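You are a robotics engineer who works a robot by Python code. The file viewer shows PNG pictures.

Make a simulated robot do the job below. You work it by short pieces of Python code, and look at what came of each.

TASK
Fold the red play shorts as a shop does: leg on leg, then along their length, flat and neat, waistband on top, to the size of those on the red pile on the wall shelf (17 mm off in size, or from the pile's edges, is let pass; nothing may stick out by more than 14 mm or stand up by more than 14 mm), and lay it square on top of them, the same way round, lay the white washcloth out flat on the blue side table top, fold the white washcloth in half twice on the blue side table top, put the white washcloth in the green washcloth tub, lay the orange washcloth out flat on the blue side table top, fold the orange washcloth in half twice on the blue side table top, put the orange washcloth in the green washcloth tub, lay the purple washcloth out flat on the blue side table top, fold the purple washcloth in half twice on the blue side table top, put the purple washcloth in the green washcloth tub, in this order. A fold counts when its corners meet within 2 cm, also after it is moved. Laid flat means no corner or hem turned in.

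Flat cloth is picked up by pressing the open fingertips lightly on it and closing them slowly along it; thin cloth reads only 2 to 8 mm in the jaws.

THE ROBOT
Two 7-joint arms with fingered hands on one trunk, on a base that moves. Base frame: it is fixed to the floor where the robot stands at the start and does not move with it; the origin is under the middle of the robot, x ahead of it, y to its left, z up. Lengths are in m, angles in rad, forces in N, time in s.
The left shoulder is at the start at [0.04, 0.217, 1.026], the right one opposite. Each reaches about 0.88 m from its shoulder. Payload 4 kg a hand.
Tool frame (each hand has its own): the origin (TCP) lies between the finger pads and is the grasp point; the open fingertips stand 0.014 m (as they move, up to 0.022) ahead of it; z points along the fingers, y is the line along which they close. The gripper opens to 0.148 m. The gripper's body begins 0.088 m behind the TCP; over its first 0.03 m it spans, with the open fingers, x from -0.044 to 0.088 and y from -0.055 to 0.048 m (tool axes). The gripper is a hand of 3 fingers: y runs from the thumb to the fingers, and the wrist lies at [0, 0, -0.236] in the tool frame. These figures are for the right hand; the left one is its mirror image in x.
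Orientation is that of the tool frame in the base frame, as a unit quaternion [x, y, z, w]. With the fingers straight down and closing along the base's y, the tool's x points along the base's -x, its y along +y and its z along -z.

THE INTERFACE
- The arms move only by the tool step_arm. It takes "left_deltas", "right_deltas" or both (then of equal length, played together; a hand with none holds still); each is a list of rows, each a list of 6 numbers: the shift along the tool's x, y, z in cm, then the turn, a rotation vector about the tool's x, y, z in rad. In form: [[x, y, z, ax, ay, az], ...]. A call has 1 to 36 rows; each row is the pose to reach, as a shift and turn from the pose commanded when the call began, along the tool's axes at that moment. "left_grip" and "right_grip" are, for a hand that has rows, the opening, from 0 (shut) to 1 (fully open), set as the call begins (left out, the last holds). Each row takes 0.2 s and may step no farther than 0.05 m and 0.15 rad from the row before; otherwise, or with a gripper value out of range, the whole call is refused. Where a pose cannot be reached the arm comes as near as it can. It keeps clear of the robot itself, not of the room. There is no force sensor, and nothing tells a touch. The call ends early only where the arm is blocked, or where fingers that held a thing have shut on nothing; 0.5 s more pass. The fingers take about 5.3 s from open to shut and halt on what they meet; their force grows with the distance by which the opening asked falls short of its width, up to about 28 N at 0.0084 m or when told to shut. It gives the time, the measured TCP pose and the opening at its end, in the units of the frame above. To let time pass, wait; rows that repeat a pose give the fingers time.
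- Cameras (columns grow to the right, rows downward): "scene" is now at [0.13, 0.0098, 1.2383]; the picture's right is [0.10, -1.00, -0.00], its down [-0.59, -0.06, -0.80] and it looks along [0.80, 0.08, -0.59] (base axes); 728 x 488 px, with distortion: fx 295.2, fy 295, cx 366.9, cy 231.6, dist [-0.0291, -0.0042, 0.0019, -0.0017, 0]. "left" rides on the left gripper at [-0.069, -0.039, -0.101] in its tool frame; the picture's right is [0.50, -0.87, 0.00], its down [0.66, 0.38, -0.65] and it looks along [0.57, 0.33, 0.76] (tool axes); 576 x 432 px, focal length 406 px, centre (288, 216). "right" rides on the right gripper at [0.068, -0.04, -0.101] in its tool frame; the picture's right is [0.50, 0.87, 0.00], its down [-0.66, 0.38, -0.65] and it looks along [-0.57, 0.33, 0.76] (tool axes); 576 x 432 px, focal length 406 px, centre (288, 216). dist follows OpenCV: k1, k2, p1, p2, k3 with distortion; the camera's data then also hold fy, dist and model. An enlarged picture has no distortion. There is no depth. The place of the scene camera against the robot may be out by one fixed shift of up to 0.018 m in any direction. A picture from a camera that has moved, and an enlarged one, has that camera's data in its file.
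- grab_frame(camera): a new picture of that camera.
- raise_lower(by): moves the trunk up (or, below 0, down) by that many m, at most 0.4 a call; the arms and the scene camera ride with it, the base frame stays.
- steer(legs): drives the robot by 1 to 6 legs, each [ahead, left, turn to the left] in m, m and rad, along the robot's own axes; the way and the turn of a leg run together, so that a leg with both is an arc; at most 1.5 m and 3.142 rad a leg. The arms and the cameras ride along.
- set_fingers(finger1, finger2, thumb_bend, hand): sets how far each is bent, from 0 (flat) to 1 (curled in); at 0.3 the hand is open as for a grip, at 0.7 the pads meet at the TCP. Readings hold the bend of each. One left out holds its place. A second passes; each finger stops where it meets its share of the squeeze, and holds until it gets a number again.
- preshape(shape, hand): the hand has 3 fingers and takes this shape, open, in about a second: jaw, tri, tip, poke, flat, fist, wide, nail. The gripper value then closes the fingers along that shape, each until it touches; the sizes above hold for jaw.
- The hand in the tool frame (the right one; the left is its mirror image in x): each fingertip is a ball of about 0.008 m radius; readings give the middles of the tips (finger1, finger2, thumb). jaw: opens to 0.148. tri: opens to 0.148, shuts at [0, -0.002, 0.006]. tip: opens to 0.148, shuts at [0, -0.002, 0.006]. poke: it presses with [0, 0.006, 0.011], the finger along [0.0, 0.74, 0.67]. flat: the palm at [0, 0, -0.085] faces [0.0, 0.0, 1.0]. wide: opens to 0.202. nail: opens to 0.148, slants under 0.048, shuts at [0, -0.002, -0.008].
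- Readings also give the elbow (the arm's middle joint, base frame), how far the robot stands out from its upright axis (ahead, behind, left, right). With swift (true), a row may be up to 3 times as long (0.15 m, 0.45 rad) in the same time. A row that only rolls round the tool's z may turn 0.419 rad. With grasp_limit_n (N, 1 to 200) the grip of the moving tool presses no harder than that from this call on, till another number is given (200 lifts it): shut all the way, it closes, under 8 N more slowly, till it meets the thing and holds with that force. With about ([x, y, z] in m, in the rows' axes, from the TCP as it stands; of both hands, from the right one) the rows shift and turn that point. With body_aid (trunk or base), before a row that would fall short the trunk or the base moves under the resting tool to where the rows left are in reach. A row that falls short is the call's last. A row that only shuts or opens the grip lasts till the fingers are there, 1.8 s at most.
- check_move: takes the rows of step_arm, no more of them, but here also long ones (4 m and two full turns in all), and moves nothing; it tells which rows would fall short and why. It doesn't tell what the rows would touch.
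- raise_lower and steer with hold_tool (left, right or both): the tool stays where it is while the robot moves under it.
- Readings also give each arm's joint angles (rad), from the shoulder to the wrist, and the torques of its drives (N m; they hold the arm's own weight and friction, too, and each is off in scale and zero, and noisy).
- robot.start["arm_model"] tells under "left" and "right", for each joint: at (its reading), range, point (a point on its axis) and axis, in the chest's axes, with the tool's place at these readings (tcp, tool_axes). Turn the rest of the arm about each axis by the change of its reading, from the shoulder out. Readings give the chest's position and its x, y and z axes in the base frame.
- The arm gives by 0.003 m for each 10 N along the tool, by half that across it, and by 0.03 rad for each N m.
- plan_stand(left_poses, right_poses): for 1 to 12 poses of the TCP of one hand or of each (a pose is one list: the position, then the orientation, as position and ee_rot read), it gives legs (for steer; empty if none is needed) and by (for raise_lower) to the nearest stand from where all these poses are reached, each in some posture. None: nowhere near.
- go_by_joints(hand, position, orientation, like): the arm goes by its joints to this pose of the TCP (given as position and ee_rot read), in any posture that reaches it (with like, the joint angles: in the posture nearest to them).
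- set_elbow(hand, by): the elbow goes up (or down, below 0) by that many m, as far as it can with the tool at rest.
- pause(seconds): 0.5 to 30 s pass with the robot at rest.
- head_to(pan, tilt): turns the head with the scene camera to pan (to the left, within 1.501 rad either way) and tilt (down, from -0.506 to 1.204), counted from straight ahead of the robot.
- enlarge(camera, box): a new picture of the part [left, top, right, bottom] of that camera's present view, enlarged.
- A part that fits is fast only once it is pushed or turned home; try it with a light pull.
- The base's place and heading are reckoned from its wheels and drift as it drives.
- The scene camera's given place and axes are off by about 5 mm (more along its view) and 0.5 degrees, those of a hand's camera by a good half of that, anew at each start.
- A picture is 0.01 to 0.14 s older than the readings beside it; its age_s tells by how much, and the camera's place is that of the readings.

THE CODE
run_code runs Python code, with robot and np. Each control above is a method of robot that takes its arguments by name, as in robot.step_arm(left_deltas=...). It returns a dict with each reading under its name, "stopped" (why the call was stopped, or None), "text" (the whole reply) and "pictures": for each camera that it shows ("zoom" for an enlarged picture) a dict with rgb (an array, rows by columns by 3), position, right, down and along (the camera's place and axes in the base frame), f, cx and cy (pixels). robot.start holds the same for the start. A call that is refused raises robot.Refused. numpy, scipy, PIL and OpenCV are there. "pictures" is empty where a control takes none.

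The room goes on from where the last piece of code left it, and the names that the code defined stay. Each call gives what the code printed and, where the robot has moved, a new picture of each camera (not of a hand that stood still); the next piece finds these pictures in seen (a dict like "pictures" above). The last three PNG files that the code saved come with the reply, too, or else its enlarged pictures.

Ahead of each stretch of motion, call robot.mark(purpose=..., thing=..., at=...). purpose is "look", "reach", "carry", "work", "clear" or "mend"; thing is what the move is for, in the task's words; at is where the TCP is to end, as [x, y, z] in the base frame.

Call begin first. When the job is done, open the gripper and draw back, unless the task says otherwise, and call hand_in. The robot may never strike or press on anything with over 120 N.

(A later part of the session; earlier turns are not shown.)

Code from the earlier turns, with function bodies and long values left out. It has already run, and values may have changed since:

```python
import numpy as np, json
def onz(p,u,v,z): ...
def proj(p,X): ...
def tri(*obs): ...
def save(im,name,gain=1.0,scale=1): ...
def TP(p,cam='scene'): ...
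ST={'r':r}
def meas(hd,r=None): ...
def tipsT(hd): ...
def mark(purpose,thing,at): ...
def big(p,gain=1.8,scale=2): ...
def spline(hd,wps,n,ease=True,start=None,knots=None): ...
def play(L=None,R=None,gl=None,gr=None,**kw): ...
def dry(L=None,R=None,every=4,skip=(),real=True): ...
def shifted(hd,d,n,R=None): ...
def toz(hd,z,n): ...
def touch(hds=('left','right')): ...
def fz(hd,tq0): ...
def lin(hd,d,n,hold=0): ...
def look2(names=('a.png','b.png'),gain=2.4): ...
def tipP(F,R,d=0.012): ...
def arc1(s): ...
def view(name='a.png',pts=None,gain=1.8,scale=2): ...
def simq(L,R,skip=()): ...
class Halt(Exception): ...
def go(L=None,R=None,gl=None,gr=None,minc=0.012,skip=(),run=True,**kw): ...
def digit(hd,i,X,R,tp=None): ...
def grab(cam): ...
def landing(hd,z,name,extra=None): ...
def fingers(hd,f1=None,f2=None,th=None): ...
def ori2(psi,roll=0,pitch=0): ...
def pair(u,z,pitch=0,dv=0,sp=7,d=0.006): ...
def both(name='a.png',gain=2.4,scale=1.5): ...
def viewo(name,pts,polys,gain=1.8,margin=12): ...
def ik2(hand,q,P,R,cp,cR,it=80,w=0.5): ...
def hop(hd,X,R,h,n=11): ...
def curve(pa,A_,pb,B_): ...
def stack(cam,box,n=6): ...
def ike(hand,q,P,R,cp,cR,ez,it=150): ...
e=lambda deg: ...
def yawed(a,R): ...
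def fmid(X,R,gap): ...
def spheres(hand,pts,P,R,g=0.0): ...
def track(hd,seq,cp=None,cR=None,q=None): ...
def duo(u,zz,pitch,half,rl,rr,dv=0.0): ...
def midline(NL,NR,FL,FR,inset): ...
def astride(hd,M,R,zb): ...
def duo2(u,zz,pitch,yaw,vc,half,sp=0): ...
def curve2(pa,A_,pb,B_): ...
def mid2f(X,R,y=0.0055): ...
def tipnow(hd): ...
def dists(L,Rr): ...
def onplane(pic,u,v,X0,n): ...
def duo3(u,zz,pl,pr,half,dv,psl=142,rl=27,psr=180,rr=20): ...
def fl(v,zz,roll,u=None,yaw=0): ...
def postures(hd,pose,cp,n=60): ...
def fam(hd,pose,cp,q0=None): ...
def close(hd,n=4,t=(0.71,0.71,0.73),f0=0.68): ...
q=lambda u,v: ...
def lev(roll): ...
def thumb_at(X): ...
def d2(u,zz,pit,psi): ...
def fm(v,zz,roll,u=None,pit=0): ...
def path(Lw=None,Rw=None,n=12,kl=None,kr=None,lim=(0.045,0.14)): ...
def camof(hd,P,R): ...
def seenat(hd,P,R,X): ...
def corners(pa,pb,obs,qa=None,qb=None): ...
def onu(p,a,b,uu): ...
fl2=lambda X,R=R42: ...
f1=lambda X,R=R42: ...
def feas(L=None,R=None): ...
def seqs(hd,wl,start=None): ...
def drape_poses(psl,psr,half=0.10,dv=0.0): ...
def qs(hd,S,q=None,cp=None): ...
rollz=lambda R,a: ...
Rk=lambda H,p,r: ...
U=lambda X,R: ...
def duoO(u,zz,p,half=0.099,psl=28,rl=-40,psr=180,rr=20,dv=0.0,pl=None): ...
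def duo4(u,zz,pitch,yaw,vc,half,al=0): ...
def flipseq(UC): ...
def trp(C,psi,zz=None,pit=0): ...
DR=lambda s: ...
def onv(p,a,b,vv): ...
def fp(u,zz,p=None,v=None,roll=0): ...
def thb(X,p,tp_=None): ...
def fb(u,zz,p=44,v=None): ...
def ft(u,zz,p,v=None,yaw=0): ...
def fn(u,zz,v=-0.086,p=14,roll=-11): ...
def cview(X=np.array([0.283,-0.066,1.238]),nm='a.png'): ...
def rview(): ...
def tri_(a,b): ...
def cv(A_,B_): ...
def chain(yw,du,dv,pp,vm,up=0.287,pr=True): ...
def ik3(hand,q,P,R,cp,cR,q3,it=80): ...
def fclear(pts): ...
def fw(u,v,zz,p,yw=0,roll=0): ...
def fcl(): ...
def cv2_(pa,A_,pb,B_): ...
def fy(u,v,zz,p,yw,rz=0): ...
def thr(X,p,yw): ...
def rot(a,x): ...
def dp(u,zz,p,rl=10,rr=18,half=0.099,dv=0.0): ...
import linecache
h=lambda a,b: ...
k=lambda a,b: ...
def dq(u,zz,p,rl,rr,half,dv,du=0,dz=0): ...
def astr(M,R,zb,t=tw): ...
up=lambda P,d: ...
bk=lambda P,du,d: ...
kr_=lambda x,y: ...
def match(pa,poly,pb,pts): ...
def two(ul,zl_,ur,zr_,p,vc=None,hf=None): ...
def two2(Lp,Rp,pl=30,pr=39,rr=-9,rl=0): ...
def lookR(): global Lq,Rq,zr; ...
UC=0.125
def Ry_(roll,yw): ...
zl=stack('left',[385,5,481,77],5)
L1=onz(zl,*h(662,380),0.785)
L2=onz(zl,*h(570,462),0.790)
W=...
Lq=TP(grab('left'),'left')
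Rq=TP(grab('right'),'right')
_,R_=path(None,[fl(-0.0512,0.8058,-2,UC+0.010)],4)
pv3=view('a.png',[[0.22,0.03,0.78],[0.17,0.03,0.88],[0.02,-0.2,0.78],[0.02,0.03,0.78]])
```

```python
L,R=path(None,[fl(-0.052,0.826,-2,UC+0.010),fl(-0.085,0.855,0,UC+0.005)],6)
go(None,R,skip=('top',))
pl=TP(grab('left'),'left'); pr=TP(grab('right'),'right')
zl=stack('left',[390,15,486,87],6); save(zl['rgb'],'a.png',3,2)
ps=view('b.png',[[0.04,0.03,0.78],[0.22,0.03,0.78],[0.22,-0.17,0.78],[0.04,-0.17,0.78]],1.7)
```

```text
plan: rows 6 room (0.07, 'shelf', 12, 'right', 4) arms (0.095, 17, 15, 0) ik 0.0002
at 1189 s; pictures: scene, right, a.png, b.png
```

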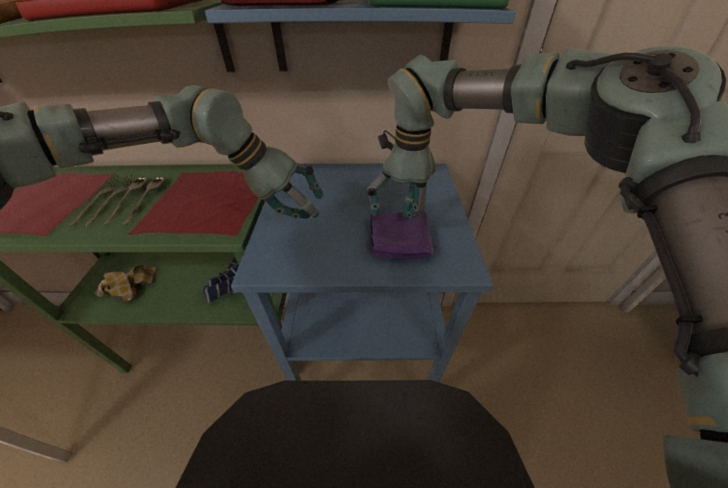

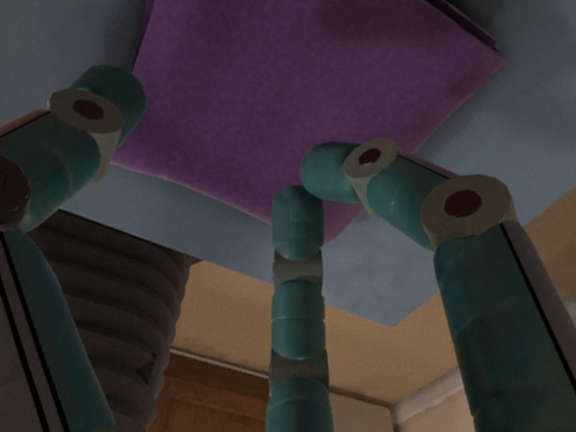

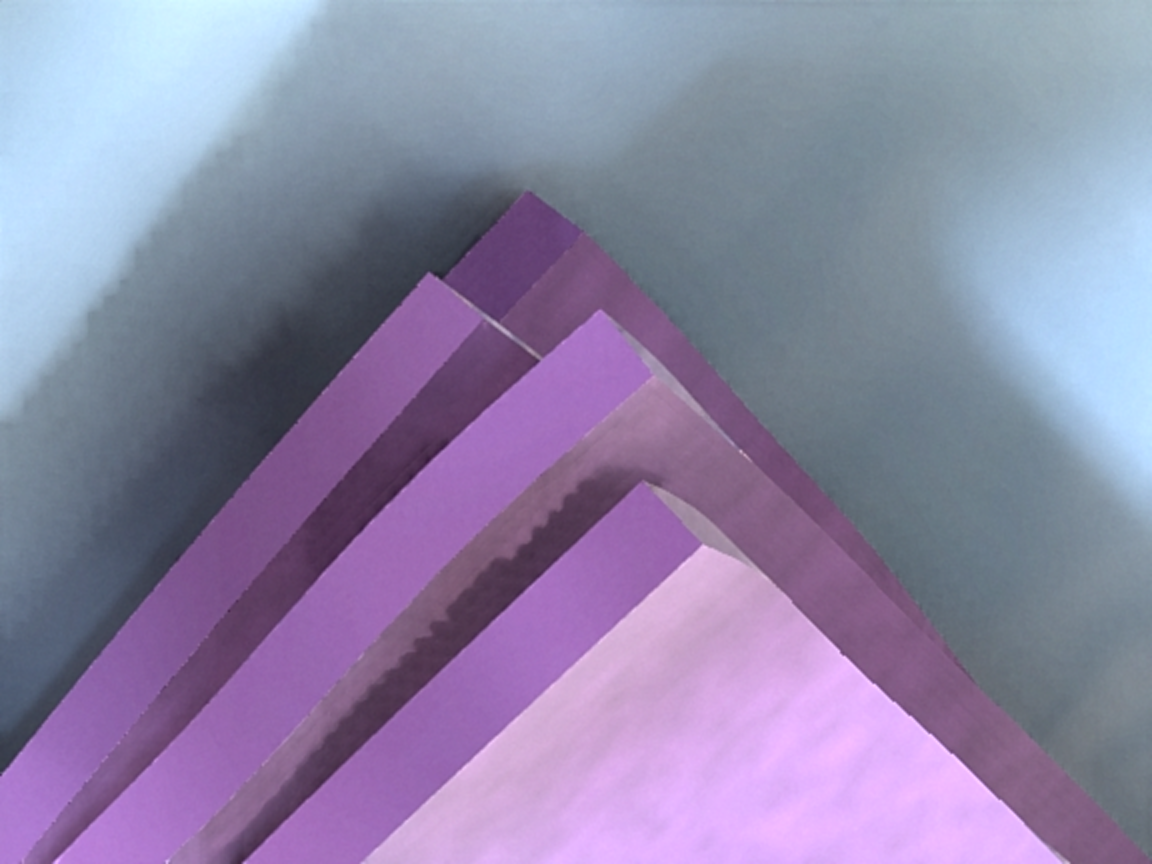

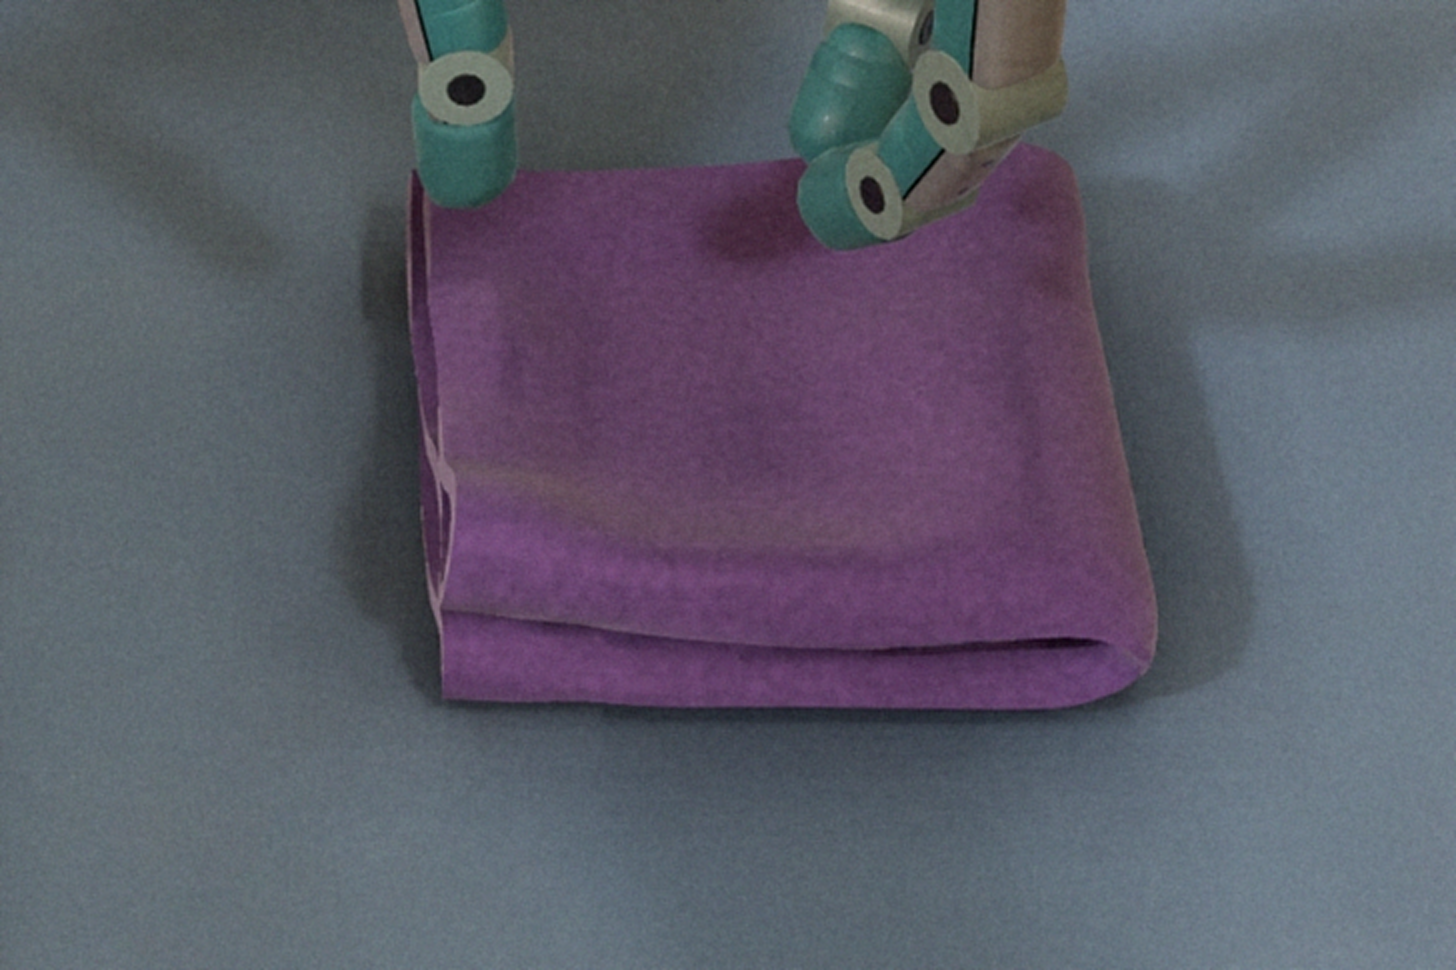

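```python
c1=onz(zl,*h(555,212),0.7825); c2=onz(zl,*h(455,297),0.7875)
t3=tri((zl,*h(654,376)),(pv3,*h(427,311))); t4=tri((zl,*h(702,545)),(pv3,*h(438,305))); print(t3,t4)
c3=t3[0]-[0,0,0.0024]; c4=t4[0]-[0,0,0.0024]; CC=[c1,c2,c3,c4]
for c in CC: print(np.round(c,4))
print('horiz',[round(1000*np.linalg.norm((a-b)[:2]),1) for i,a in enumerate(CC) for b in CC[i+1:]],'3D',[round(1000*np.linalg.norm(a-b),1) for i,a in enumerate(CC) for b in CC[i+1:]])
for nm,(x,y),z in [('tube L bottom',(443,697),0.786),('tube L top',(443,610),0.80),('tube mid',(800,708),0.786),('noseN',(1157,630),0.797),('noseF',(1078,190),0.797),('far',(650,168),0.80),('ends mid',(420,400),0.792)]:
    print(nm,np.round(onz(ps,*h(x,y),z),4))
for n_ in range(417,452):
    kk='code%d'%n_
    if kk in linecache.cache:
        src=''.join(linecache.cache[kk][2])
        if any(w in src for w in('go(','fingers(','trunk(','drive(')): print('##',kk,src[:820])
```

```text
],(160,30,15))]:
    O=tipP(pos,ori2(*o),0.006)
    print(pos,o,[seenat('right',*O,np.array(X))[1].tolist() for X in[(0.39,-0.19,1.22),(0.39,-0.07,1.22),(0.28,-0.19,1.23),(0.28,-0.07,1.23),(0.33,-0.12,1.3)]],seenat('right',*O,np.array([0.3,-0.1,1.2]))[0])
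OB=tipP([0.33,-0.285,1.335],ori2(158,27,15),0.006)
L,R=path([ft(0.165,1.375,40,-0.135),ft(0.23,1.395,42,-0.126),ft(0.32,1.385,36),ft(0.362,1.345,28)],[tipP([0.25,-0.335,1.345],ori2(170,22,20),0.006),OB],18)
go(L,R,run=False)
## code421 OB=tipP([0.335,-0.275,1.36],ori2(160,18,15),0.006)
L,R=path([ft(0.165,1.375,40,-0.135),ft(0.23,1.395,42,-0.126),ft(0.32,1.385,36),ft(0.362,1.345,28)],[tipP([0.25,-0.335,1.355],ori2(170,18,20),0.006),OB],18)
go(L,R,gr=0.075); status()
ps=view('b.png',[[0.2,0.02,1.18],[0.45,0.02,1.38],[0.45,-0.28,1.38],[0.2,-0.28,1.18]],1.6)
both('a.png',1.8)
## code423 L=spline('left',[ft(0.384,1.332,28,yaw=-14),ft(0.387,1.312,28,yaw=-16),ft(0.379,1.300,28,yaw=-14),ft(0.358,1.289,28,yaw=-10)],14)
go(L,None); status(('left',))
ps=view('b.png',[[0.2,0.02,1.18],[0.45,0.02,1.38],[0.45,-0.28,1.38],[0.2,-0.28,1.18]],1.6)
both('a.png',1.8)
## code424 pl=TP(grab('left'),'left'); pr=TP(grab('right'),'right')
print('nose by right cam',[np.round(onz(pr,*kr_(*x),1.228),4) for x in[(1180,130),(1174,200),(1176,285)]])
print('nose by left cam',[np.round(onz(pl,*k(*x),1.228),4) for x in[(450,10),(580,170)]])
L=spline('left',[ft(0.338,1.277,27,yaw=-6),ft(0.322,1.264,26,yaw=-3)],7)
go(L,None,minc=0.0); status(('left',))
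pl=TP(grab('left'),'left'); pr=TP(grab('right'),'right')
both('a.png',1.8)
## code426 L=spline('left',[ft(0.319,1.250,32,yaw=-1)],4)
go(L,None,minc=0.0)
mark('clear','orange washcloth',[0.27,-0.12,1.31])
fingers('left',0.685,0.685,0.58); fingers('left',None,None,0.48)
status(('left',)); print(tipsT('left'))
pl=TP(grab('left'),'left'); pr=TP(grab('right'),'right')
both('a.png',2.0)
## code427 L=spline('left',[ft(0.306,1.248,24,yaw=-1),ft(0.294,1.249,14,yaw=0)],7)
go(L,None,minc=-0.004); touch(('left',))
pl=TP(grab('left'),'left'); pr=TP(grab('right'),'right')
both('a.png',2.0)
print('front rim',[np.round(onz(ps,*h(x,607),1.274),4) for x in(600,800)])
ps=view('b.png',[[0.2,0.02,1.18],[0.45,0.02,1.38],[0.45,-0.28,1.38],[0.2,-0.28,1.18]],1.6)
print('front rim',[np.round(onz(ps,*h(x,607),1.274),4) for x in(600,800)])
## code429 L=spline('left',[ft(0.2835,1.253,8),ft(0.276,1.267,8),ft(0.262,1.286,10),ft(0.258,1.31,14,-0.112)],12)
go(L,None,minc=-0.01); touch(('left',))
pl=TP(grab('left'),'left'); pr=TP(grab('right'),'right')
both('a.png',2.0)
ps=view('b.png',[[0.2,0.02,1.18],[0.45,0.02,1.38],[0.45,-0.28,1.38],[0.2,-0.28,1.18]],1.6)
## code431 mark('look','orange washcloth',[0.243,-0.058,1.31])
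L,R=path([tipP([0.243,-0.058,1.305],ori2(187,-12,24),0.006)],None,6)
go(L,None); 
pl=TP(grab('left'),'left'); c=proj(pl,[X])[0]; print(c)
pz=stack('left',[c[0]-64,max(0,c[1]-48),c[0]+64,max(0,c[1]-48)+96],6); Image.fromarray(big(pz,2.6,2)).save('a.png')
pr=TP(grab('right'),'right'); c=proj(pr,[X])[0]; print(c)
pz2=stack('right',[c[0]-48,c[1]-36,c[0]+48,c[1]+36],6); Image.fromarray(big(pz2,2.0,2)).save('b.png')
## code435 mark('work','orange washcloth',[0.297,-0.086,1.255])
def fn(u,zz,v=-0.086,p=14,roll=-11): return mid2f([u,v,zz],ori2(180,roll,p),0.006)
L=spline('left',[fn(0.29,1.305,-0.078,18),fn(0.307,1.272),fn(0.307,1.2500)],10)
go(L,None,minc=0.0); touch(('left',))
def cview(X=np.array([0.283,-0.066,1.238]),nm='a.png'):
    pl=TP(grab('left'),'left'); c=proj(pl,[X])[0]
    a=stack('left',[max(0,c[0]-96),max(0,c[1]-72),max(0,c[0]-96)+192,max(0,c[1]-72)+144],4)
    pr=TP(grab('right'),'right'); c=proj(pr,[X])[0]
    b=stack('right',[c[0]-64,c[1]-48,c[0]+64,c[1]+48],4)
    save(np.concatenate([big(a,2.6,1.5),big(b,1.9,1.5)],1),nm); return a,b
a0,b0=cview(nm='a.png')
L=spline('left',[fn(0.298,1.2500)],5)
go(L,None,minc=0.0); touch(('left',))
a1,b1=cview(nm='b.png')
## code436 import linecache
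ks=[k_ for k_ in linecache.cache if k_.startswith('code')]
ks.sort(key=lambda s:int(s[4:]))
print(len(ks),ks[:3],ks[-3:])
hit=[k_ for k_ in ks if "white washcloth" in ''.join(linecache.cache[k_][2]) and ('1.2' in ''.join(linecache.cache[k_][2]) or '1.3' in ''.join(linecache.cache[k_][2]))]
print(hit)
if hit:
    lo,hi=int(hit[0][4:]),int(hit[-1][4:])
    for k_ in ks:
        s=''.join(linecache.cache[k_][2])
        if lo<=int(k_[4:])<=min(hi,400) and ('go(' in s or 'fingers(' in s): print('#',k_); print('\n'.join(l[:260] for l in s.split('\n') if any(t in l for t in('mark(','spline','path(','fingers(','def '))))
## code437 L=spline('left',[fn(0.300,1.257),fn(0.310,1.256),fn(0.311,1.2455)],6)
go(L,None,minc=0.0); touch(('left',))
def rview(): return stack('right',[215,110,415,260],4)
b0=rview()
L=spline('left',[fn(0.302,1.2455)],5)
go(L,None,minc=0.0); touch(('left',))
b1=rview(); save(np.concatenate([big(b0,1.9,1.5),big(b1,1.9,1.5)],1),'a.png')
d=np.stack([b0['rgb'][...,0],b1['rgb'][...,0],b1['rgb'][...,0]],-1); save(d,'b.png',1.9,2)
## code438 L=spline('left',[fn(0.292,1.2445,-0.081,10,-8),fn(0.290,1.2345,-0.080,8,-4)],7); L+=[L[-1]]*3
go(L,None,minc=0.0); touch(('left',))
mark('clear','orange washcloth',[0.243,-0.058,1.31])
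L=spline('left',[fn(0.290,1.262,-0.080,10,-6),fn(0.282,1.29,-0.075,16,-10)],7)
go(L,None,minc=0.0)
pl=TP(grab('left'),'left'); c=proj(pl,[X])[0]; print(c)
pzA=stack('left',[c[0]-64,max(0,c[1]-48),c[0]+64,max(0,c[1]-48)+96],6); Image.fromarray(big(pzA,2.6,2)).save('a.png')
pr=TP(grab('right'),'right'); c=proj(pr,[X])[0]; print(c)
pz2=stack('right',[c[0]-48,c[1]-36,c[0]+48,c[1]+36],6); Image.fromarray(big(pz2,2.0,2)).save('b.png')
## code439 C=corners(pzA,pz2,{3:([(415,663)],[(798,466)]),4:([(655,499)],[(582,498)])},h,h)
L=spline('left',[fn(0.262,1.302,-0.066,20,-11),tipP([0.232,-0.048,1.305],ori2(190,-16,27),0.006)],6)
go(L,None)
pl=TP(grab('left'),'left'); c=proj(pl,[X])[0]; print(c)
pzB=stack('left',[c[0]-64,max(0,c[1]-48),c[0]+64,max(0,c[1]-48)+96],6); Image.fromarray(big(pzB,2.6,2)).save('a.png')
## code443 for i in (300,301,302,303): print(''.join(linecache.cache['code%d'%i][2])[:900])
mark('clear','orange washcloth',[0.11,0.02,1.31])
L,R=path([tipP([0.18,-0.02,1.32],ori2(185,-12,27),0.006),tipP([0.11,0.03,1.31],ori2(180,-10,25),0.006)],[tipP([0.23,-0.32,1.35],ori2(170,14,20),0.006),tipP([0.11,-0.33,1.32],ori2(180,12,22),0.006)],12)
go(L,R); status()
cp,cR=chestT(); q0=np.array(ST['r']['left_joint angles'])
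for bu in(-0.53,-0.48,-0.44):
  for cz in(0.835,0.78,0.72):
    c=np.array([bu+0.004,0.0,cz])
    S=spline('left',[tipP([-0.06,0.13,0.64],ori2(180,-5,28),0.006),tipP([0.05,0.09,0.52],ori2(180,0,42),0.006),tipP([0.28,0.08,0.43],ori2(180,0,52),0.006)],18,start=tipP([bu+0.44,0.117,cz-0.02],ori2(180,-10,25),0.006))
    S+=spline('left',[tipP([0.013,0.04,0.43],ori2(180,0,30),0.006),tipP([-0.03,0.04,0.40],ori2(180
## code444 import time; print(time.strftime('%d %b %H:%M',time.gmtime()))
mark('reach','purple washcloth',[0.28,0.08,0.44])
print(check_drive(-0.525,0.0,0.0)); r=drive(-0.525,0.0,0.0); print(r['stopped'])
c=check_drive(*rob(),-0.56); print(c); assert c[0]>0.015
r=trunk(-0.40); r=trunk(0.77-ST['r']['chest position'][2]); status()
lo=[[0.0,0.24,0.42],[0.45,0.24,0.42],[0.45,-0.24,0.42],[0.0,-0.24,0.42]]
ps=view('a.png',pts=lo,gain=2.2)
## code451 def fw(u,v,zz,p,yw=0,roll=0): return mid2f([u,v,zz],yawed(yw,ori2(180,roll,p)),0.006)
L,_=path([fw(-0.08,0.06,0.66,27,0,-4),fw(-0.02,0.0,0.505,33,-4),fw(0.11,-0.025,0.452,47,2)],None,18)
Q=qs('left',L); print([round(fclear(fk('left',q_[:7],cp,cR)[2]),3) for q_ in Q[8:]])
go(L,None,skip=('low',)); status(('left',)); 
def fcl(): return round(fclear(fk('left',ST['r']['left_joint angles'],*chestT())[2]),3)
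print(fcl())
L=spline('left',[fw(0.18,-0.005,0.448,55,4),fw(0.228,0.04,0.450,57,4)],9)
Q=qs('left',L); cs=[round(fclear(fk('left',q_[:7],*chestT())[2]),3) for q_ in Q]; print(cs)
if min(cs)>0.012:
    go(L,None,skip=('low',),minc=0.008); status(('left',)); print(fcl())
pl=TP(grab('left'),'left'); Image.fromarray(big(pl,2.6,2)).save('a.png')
at 1189 s; pictures: none, as the robot has not moved
```

```python
print(t3,t4)
for c in CC: print(np.round(c,4))
print('horiz',[round(float(1000*np.linalg.norm((a-b)[:2])),1) for i,a in enumerate(CC) for b in CC[i+1:]],'3D',[round(float(1000*np.linalg.norm(a-b)),1) for i,a in enumerate(CC) for b in CC[i+1:]])
for nm,(x,y),z in [('tube L bottom',(443,697),0.786),('tube L top',(443,610),0.80),('tube mid',(800,708),0.786),('noseN',(1157,630),0.797),('noseF',(1078,190),0.797),('far',(650,168),0.80),('ends mid',(420,400),0.792)]:
    print(nm,np.round(onz(ps,*h(x,y),z),4))
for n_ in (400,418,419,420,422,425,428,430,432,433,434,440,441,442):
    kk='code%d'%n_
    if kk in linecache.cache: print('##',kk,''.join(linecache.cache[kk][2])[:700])
```

```text
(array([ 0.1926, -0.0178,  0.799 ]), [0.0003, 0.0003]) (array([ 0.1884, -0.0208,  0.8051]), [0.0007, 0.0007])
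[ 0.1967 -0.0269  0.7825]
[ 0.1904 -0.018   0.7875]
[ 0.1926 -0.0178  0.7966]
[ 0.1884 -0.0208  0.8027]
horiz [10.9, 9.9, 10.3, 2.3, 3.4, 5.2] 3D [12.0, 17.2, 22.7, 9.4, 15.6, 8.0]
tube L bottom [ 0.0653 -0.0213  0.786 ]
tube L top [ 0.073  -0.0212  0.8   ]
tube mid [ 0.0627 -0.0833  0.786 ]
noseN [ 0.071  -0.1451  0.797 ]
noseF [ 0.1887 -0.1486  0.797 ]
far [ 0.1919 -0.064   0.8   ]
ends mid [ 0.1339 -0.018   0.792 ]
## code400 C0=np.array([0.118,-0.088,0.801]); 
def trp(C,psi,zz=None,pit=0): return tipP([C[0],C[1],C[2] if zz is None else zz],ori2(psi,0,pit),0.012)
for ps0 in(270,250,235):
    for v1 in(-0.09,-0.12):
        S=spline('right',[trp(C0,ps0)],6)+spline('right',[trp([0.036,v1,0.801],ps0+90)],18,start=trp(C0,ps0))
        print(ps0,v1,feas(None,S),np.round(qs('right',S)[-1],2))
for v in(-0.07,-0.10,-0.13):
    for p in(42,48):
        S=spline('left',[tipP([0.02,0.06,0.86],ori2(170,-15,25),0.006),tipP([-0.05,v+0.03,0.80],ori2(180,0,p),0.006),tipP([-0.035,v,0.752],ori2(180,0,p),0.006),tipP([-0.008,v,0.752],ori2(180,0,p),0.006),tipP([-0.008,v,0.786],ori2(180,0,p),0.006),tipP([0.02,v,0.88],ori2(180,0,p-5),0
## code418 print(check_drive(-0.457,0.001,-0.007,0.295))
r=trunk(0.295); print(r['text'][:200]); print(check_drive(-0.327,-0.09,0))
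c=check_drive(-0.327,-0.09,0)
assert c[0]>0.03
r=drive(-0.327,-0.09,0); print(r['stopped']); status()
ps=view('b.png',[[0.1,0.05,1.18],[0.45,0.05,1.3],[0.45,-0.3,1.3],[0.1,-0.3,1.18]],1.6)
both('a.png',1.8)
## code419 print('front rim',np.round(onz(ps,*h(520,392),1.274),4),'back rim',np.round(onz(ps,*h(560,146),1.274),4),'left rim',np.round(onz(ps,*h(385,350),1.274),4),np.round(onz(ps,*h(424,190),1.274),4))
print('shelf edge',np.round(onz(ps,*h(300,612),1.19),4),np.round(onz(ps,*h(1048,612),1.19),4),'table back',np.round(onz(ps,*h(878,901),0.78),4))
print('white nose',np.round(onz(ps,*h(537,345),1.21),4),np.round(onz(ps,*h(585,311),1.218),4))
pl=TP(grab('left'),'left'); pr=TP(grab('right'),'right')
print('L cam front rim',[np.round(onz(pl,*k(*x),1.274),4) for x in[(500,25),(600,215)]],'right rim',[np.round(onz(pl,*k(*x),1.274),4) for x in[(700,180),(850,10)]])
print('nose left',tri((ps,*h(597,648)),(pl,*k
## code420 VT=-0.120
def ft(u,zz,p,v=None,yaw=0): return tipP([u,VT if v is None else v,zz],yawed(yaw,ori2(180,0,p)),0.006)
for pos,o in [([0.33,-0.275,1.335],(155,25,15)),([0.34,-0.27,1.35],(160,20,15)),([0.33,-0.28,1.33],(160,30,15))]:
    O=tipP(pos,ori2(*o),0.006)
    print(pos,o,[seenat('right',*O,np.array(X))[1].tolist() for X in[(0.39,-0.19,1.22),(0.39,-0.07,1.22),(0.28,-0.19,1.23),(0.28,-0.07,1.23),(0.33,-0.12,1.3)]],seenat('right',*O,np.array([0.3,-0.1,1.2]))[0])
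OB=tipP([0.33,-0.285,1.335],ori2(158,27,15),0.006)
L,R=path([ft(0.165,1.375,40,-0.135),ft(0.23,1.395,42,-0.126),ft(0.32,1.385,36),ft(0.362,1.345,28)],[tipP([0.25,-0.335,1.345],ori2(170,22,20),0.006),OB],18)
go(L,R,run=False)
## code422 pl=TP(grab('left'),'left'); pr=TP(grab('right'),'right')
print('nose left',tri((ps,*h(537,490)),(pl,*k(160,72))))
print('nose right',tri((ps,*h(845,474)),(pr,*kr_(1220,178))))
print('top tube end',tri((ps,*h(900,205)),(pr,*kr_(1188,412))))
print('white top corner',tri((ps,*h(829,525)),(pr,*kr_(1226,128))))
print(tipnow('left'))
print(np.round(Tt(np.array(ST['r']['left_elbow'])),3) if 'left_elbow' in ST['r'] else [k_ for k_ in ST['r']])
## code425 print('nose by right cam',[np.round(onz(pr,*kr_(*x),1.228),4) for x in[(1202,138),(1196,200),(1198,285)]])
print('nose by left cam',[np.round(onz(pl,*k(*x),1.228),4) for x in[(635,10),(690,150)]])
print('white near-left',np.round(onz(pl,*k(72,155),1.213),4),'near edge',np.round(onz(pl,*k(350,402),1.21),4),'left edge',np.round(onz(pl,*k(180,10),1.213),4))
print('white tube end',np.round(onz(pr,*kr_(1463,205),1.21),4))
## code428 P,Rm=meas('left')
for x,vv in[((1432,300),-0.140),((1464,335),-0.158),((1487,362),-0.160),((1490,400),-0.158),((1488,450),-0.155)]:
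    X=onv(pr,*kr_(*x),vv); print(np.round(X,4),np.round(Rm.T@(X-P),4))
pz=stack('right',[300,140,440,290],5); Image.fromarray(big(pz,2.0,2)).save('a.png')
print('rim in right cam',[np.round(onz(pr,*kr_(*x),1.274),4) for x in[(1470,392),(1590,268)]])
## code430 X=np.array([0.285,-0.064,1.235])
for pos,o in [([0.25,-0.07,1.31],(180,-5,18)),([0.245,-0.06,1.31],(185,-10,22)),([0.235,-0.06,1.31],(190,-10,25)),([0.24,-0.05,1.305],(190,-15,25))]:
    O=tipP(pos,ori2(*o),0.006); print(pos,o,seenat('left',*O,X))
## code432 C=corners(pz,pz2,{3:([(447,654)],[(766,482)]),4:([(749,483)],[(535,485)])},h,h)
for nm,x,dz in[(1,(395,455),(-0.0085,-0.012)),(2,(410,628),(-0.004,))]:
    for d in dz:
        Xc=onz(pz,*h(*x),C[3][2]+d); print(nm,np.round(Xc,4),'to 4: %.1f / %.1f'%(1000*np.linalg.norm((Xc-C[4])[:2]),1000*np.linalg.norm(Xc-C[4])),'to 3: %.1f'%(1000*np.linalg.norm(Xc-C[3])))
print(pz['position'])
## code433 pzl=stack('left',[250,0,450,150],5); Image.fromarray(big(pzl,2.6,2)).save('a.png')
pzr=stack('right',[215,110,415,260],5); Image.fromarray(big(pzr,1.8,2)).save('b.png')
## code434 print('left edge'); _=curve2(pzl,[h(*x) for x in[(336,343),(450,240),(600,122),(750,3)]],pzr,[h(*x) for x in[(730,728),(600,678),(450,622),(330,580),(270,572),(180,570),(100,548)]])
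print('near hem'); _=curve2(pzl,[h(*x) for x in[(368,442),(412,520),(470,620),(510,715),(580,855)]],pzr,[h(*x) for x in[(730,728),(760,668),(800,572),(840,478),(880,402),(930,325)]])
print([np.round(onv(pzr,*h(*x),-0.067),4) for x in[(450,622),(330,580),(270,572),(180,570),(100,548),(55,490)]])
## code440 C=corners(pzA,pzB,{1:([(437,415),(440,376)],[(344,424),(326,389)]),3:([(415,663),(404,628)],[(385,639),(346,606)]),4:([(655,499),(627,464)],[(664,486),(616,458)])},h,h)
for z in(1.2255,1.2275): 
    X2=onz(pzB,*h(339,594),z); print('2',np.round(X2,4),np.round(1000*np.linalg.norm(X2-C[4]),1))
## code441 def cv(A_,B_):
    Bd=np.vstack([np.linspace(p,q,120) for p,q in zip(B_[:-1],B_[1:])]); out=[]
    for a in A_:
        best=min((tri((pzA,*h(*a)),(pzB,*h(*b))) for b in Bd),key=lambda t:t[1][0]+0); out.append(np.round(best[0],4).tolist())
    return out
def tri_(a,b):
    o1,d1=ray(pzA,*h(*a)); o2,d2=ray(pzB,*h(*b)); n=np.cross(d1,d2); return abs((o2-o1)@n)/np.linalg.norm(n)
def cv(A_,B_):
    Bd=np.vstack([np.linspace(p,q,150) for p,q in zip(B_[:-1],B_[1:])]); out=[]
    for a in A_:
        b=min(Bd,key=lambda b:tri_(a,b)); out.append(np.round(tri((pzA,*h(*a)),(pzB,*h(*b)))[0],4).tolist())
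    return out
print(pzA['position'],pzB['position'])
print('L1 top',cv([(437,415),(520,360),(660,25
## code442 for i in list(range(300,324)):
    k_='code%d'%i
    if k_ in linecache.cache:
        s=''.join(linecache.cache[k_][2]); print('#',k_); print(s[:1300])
at 1189 s; pictures: none, as the robot has not moved
```

```python
mark('work','purple washcloth',[0.181,-0.09,0.815])
Rp=ori2(270,-10,3)
X0=np.array([0.181,-0.0285,0.8015])
_,R_=path(None,[digit('right',2,X0+[0,0,0.022],Rp),digit('right',2,X0,Rp)],9,kr=[0.62,1])
R_+=[R_[-1]]*4
go(None,R_,skip=('top',)); touch(['right']); print(tipsT('right'))
za=stack('left',[390,15,486,87],5)
_,R_=path(None,[digit('right',2,X0+[0,0,0.02],Rp),trp([0.135,-0.088,0.84],270)],8,kr=[0.35,1])
mark('reach','purple washcloth',[0.135,-0.088,0.81])
go(None,R_,skip=('top',))
zl2=stack('left',[390,15,486,87],6); save(np.concatenate([big(za,3,1.5),big(zl2,3,1.5)],1),'a.png')
d=np.stack([zl['rgb'][...,0],zl2['rgb'][...,0],zl2['rgb'][...,0]],-1); save(d,'b.png',3,2)
```

```text
plan: rows 13 room (0.054, 'shelf', 12, 'right', 3) arms (0.121, 17, 15, 7) ik 0.0001
  right zc 0.8169 err [ 1.2 -0.3 -0.8] rot [0.003 0.002 0.002] tips z [0.8118 0.8105 0.8009] gap 0.0502 tq [25.25, 0.44, 5.67, -3.97, 0.01]
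[[ 0.1903 -0.0931  0.8118]
 [ 0.1735 -0.0926  0.8105]
 [ 0.182  -0.0287  0.8009]]
plan: rows 8 room (0.059, 'shelf', 12, 'right', 3) arms (0.122, 17, 15, 0) ik 0.0001
at 1193 s; pictures: scene, right, a.png, b.png
```

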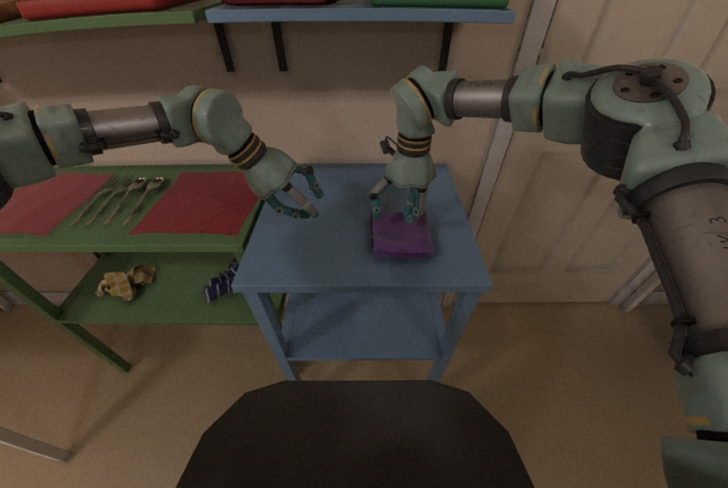

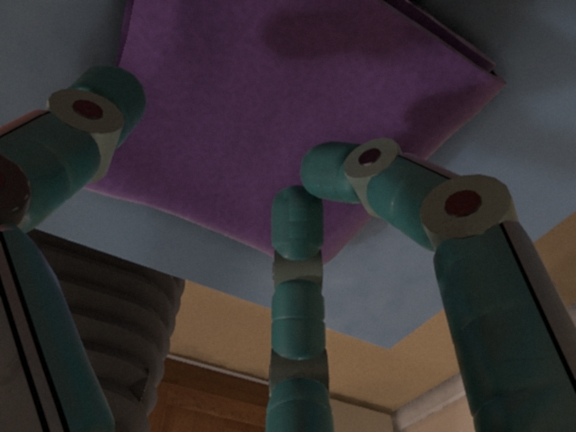

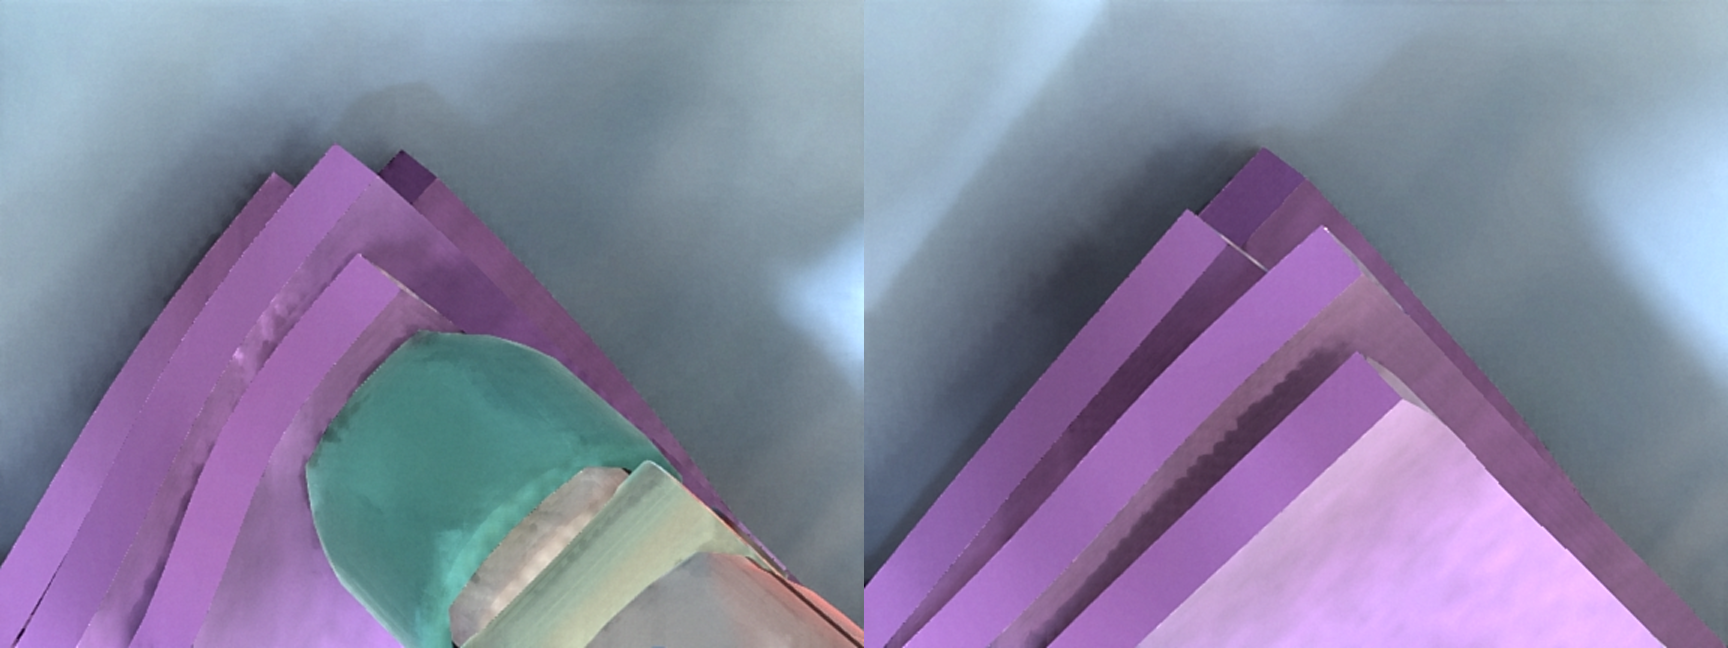

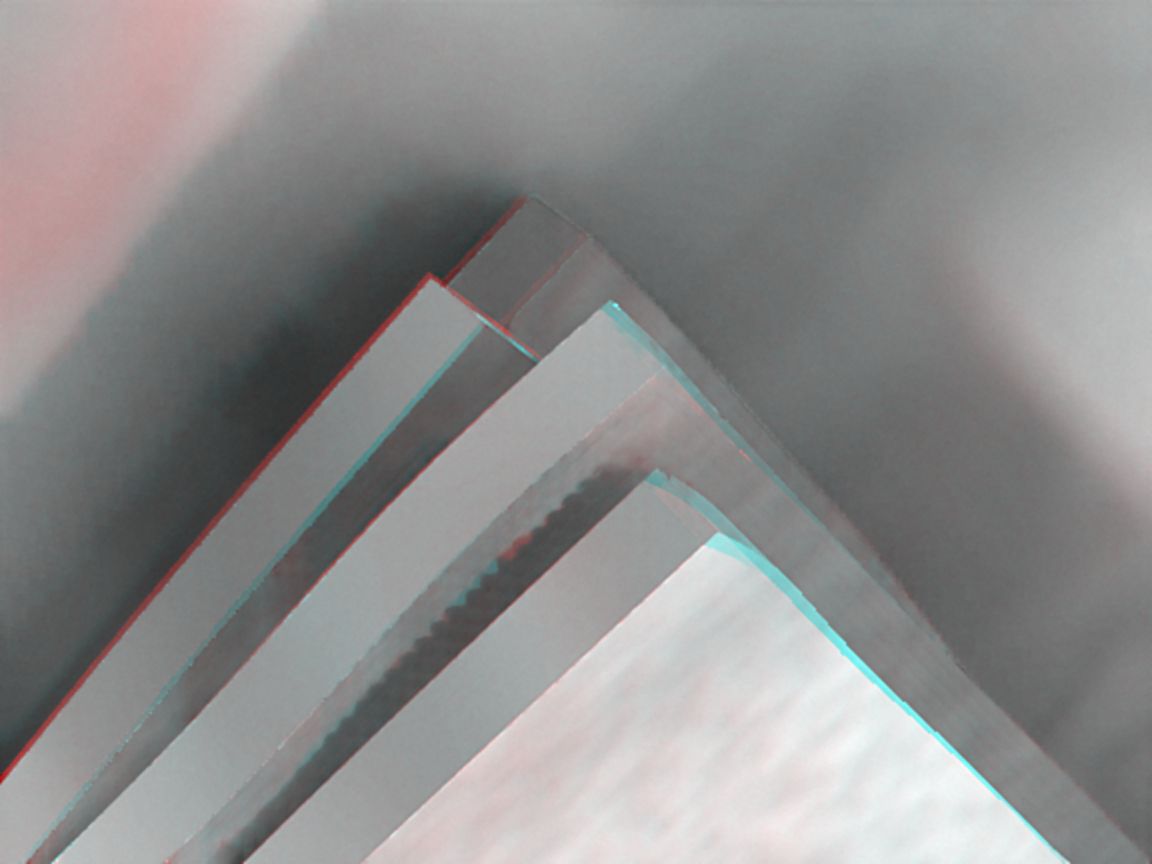

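```python
C0=np.array([0.135,-0.089,0.8012]); C1=np.array([0.0385,-0.096,0.8012])
mark('reach','purple washcloth',[0.135,-0.089,0.807])
R=spline('right',[trp(C0,270,0.822),trp(C0,270,0.815)],6)
go(None,R,gr=0.052,skip=('top',)); print(ST['r']['right_fingertips'])
R=spline('right',[trp(C0,270)],5)
go(None,R,skip=('top',)); touch(('right',))
DR=lambda s:trp(C0+(C1-C0)*s**1.5,270+91.5*s)
Rr=spline('right',[DR(s) for s in (0.17,0.35,0.55,0.8,1.0)],26)
Ll=spline('left',[tipP([0.05,0.095,0.86],ori2(162,-25,14),0.006),tipP([-0.01,0.06,0.835],ori2(165,-20,20),0.006)],26)
go(Ll,Rr,run=False,skip=('top',))
ps=view('b.png',[[0.04,0.03,0.78],[0.22,0.03,0.78],[0.22,-0.17,0.78],[0.04,-0.17,0.78]],1.7)
```

```text
plan: rows 6 room (0.076, 'shelf', 12, 'right', 0) arms (0.136, 17, 15, 4) ik 0.0001
[[0.029, 0.0165, 0.0059], [-0.0288, 0.0168, 0.0057], [-0.0005, -0.0342, 0.0051]]
plan: rows 5 room (0.094, 'shelf', 12, 'right', 0) arms (0.133, 17, 15, 3) ik 0.0001
  right zc 0.8072 err [ 0.8 -1.   0.8] rot [ 0.002  0.    -0.001] tips z [0.8021 0.8023 0.803 ] gap 0.0517 tq [22.34, 0.85, 6.83, -2.87, 0.08]
plan: rows 26 room (0.104, 'shelf', 12, 'right', 0) arms (0.052, 16, 18, 24) ik 0.0002
at 1197 s; pictures: scene, right, b.png
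```

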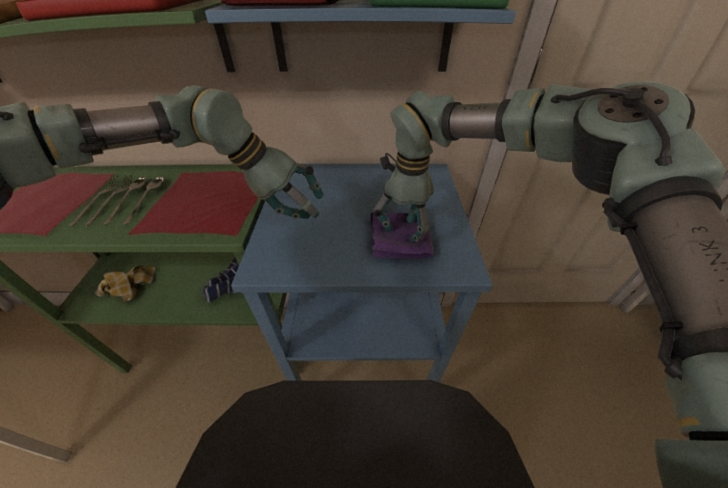

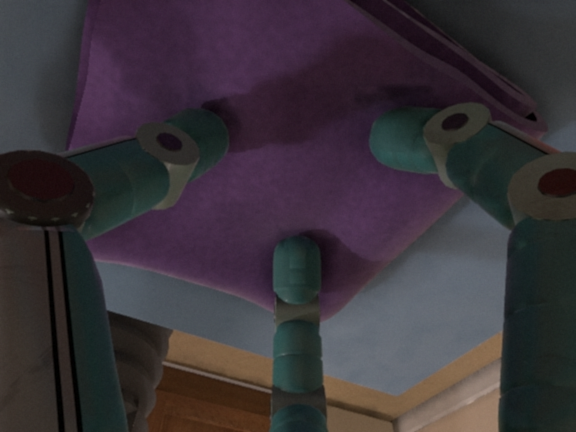

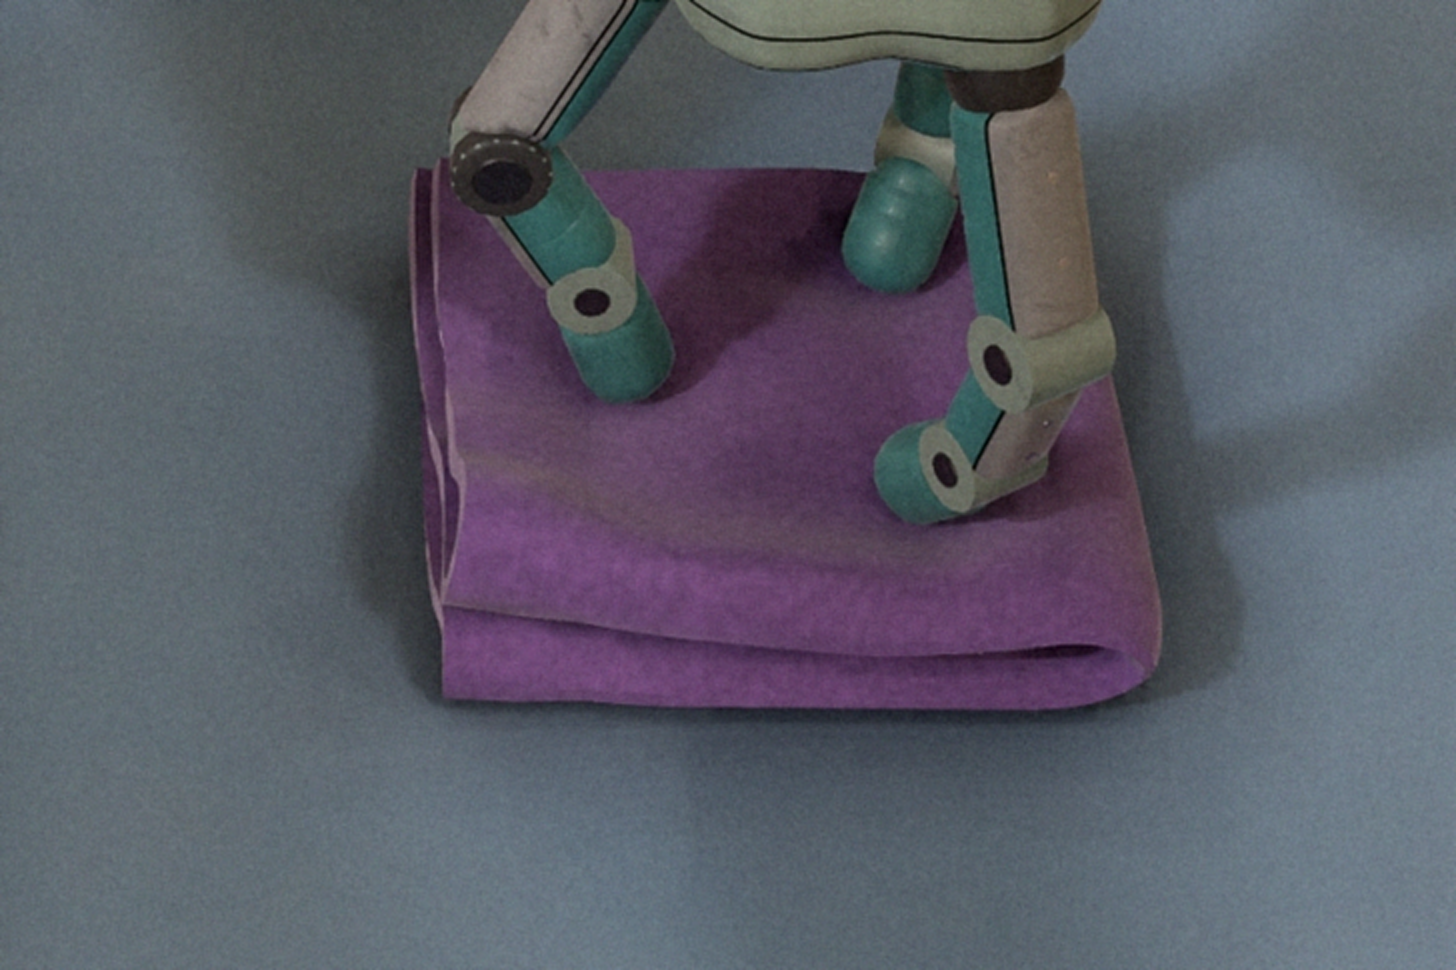

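```python
mark('carry','purple washcloth',[0.0385,-0.096,0.807])
go(Ll,Rr,skip=('top',)); touch(('right',))
ps=view('b.png',[[-0.06,0.03,0.78],[0.14,0.03,0.78],[0.14,-0.2,0.78],[-0.06,-0.2,0.78]],1.7)
pl=TP(grab('left'),'left'); c=proj(pl,[[-0.03,-0.04,0.787]])[0]; print(c)
pz=stack('left',[c[0]-48,c[1]-36,c[0]+48,c[1]+36],6); save(np.concatenate([big(grab('left'),2.4,1.5),big(pz,3,1.5)],1),'a.png')
```

```text
plan: rows 26 room (0.104, 'shelf', 12, 'right', 0) arms (0.052, 16, 18, 24) ik 0.0002
  right zc 0.8072 err [ 0.9 -0.8  0.1] rot [ 0.003 -0.002 -0.001] tips z [0.8026 0.8021 0.8021] gap 0.0429 tq [20.22, 0.79, 6.9, -1.8, 0.46]
[333.871  223.0711]
at 1202 s; pictures: scene, right, left, b.png, a.png
```

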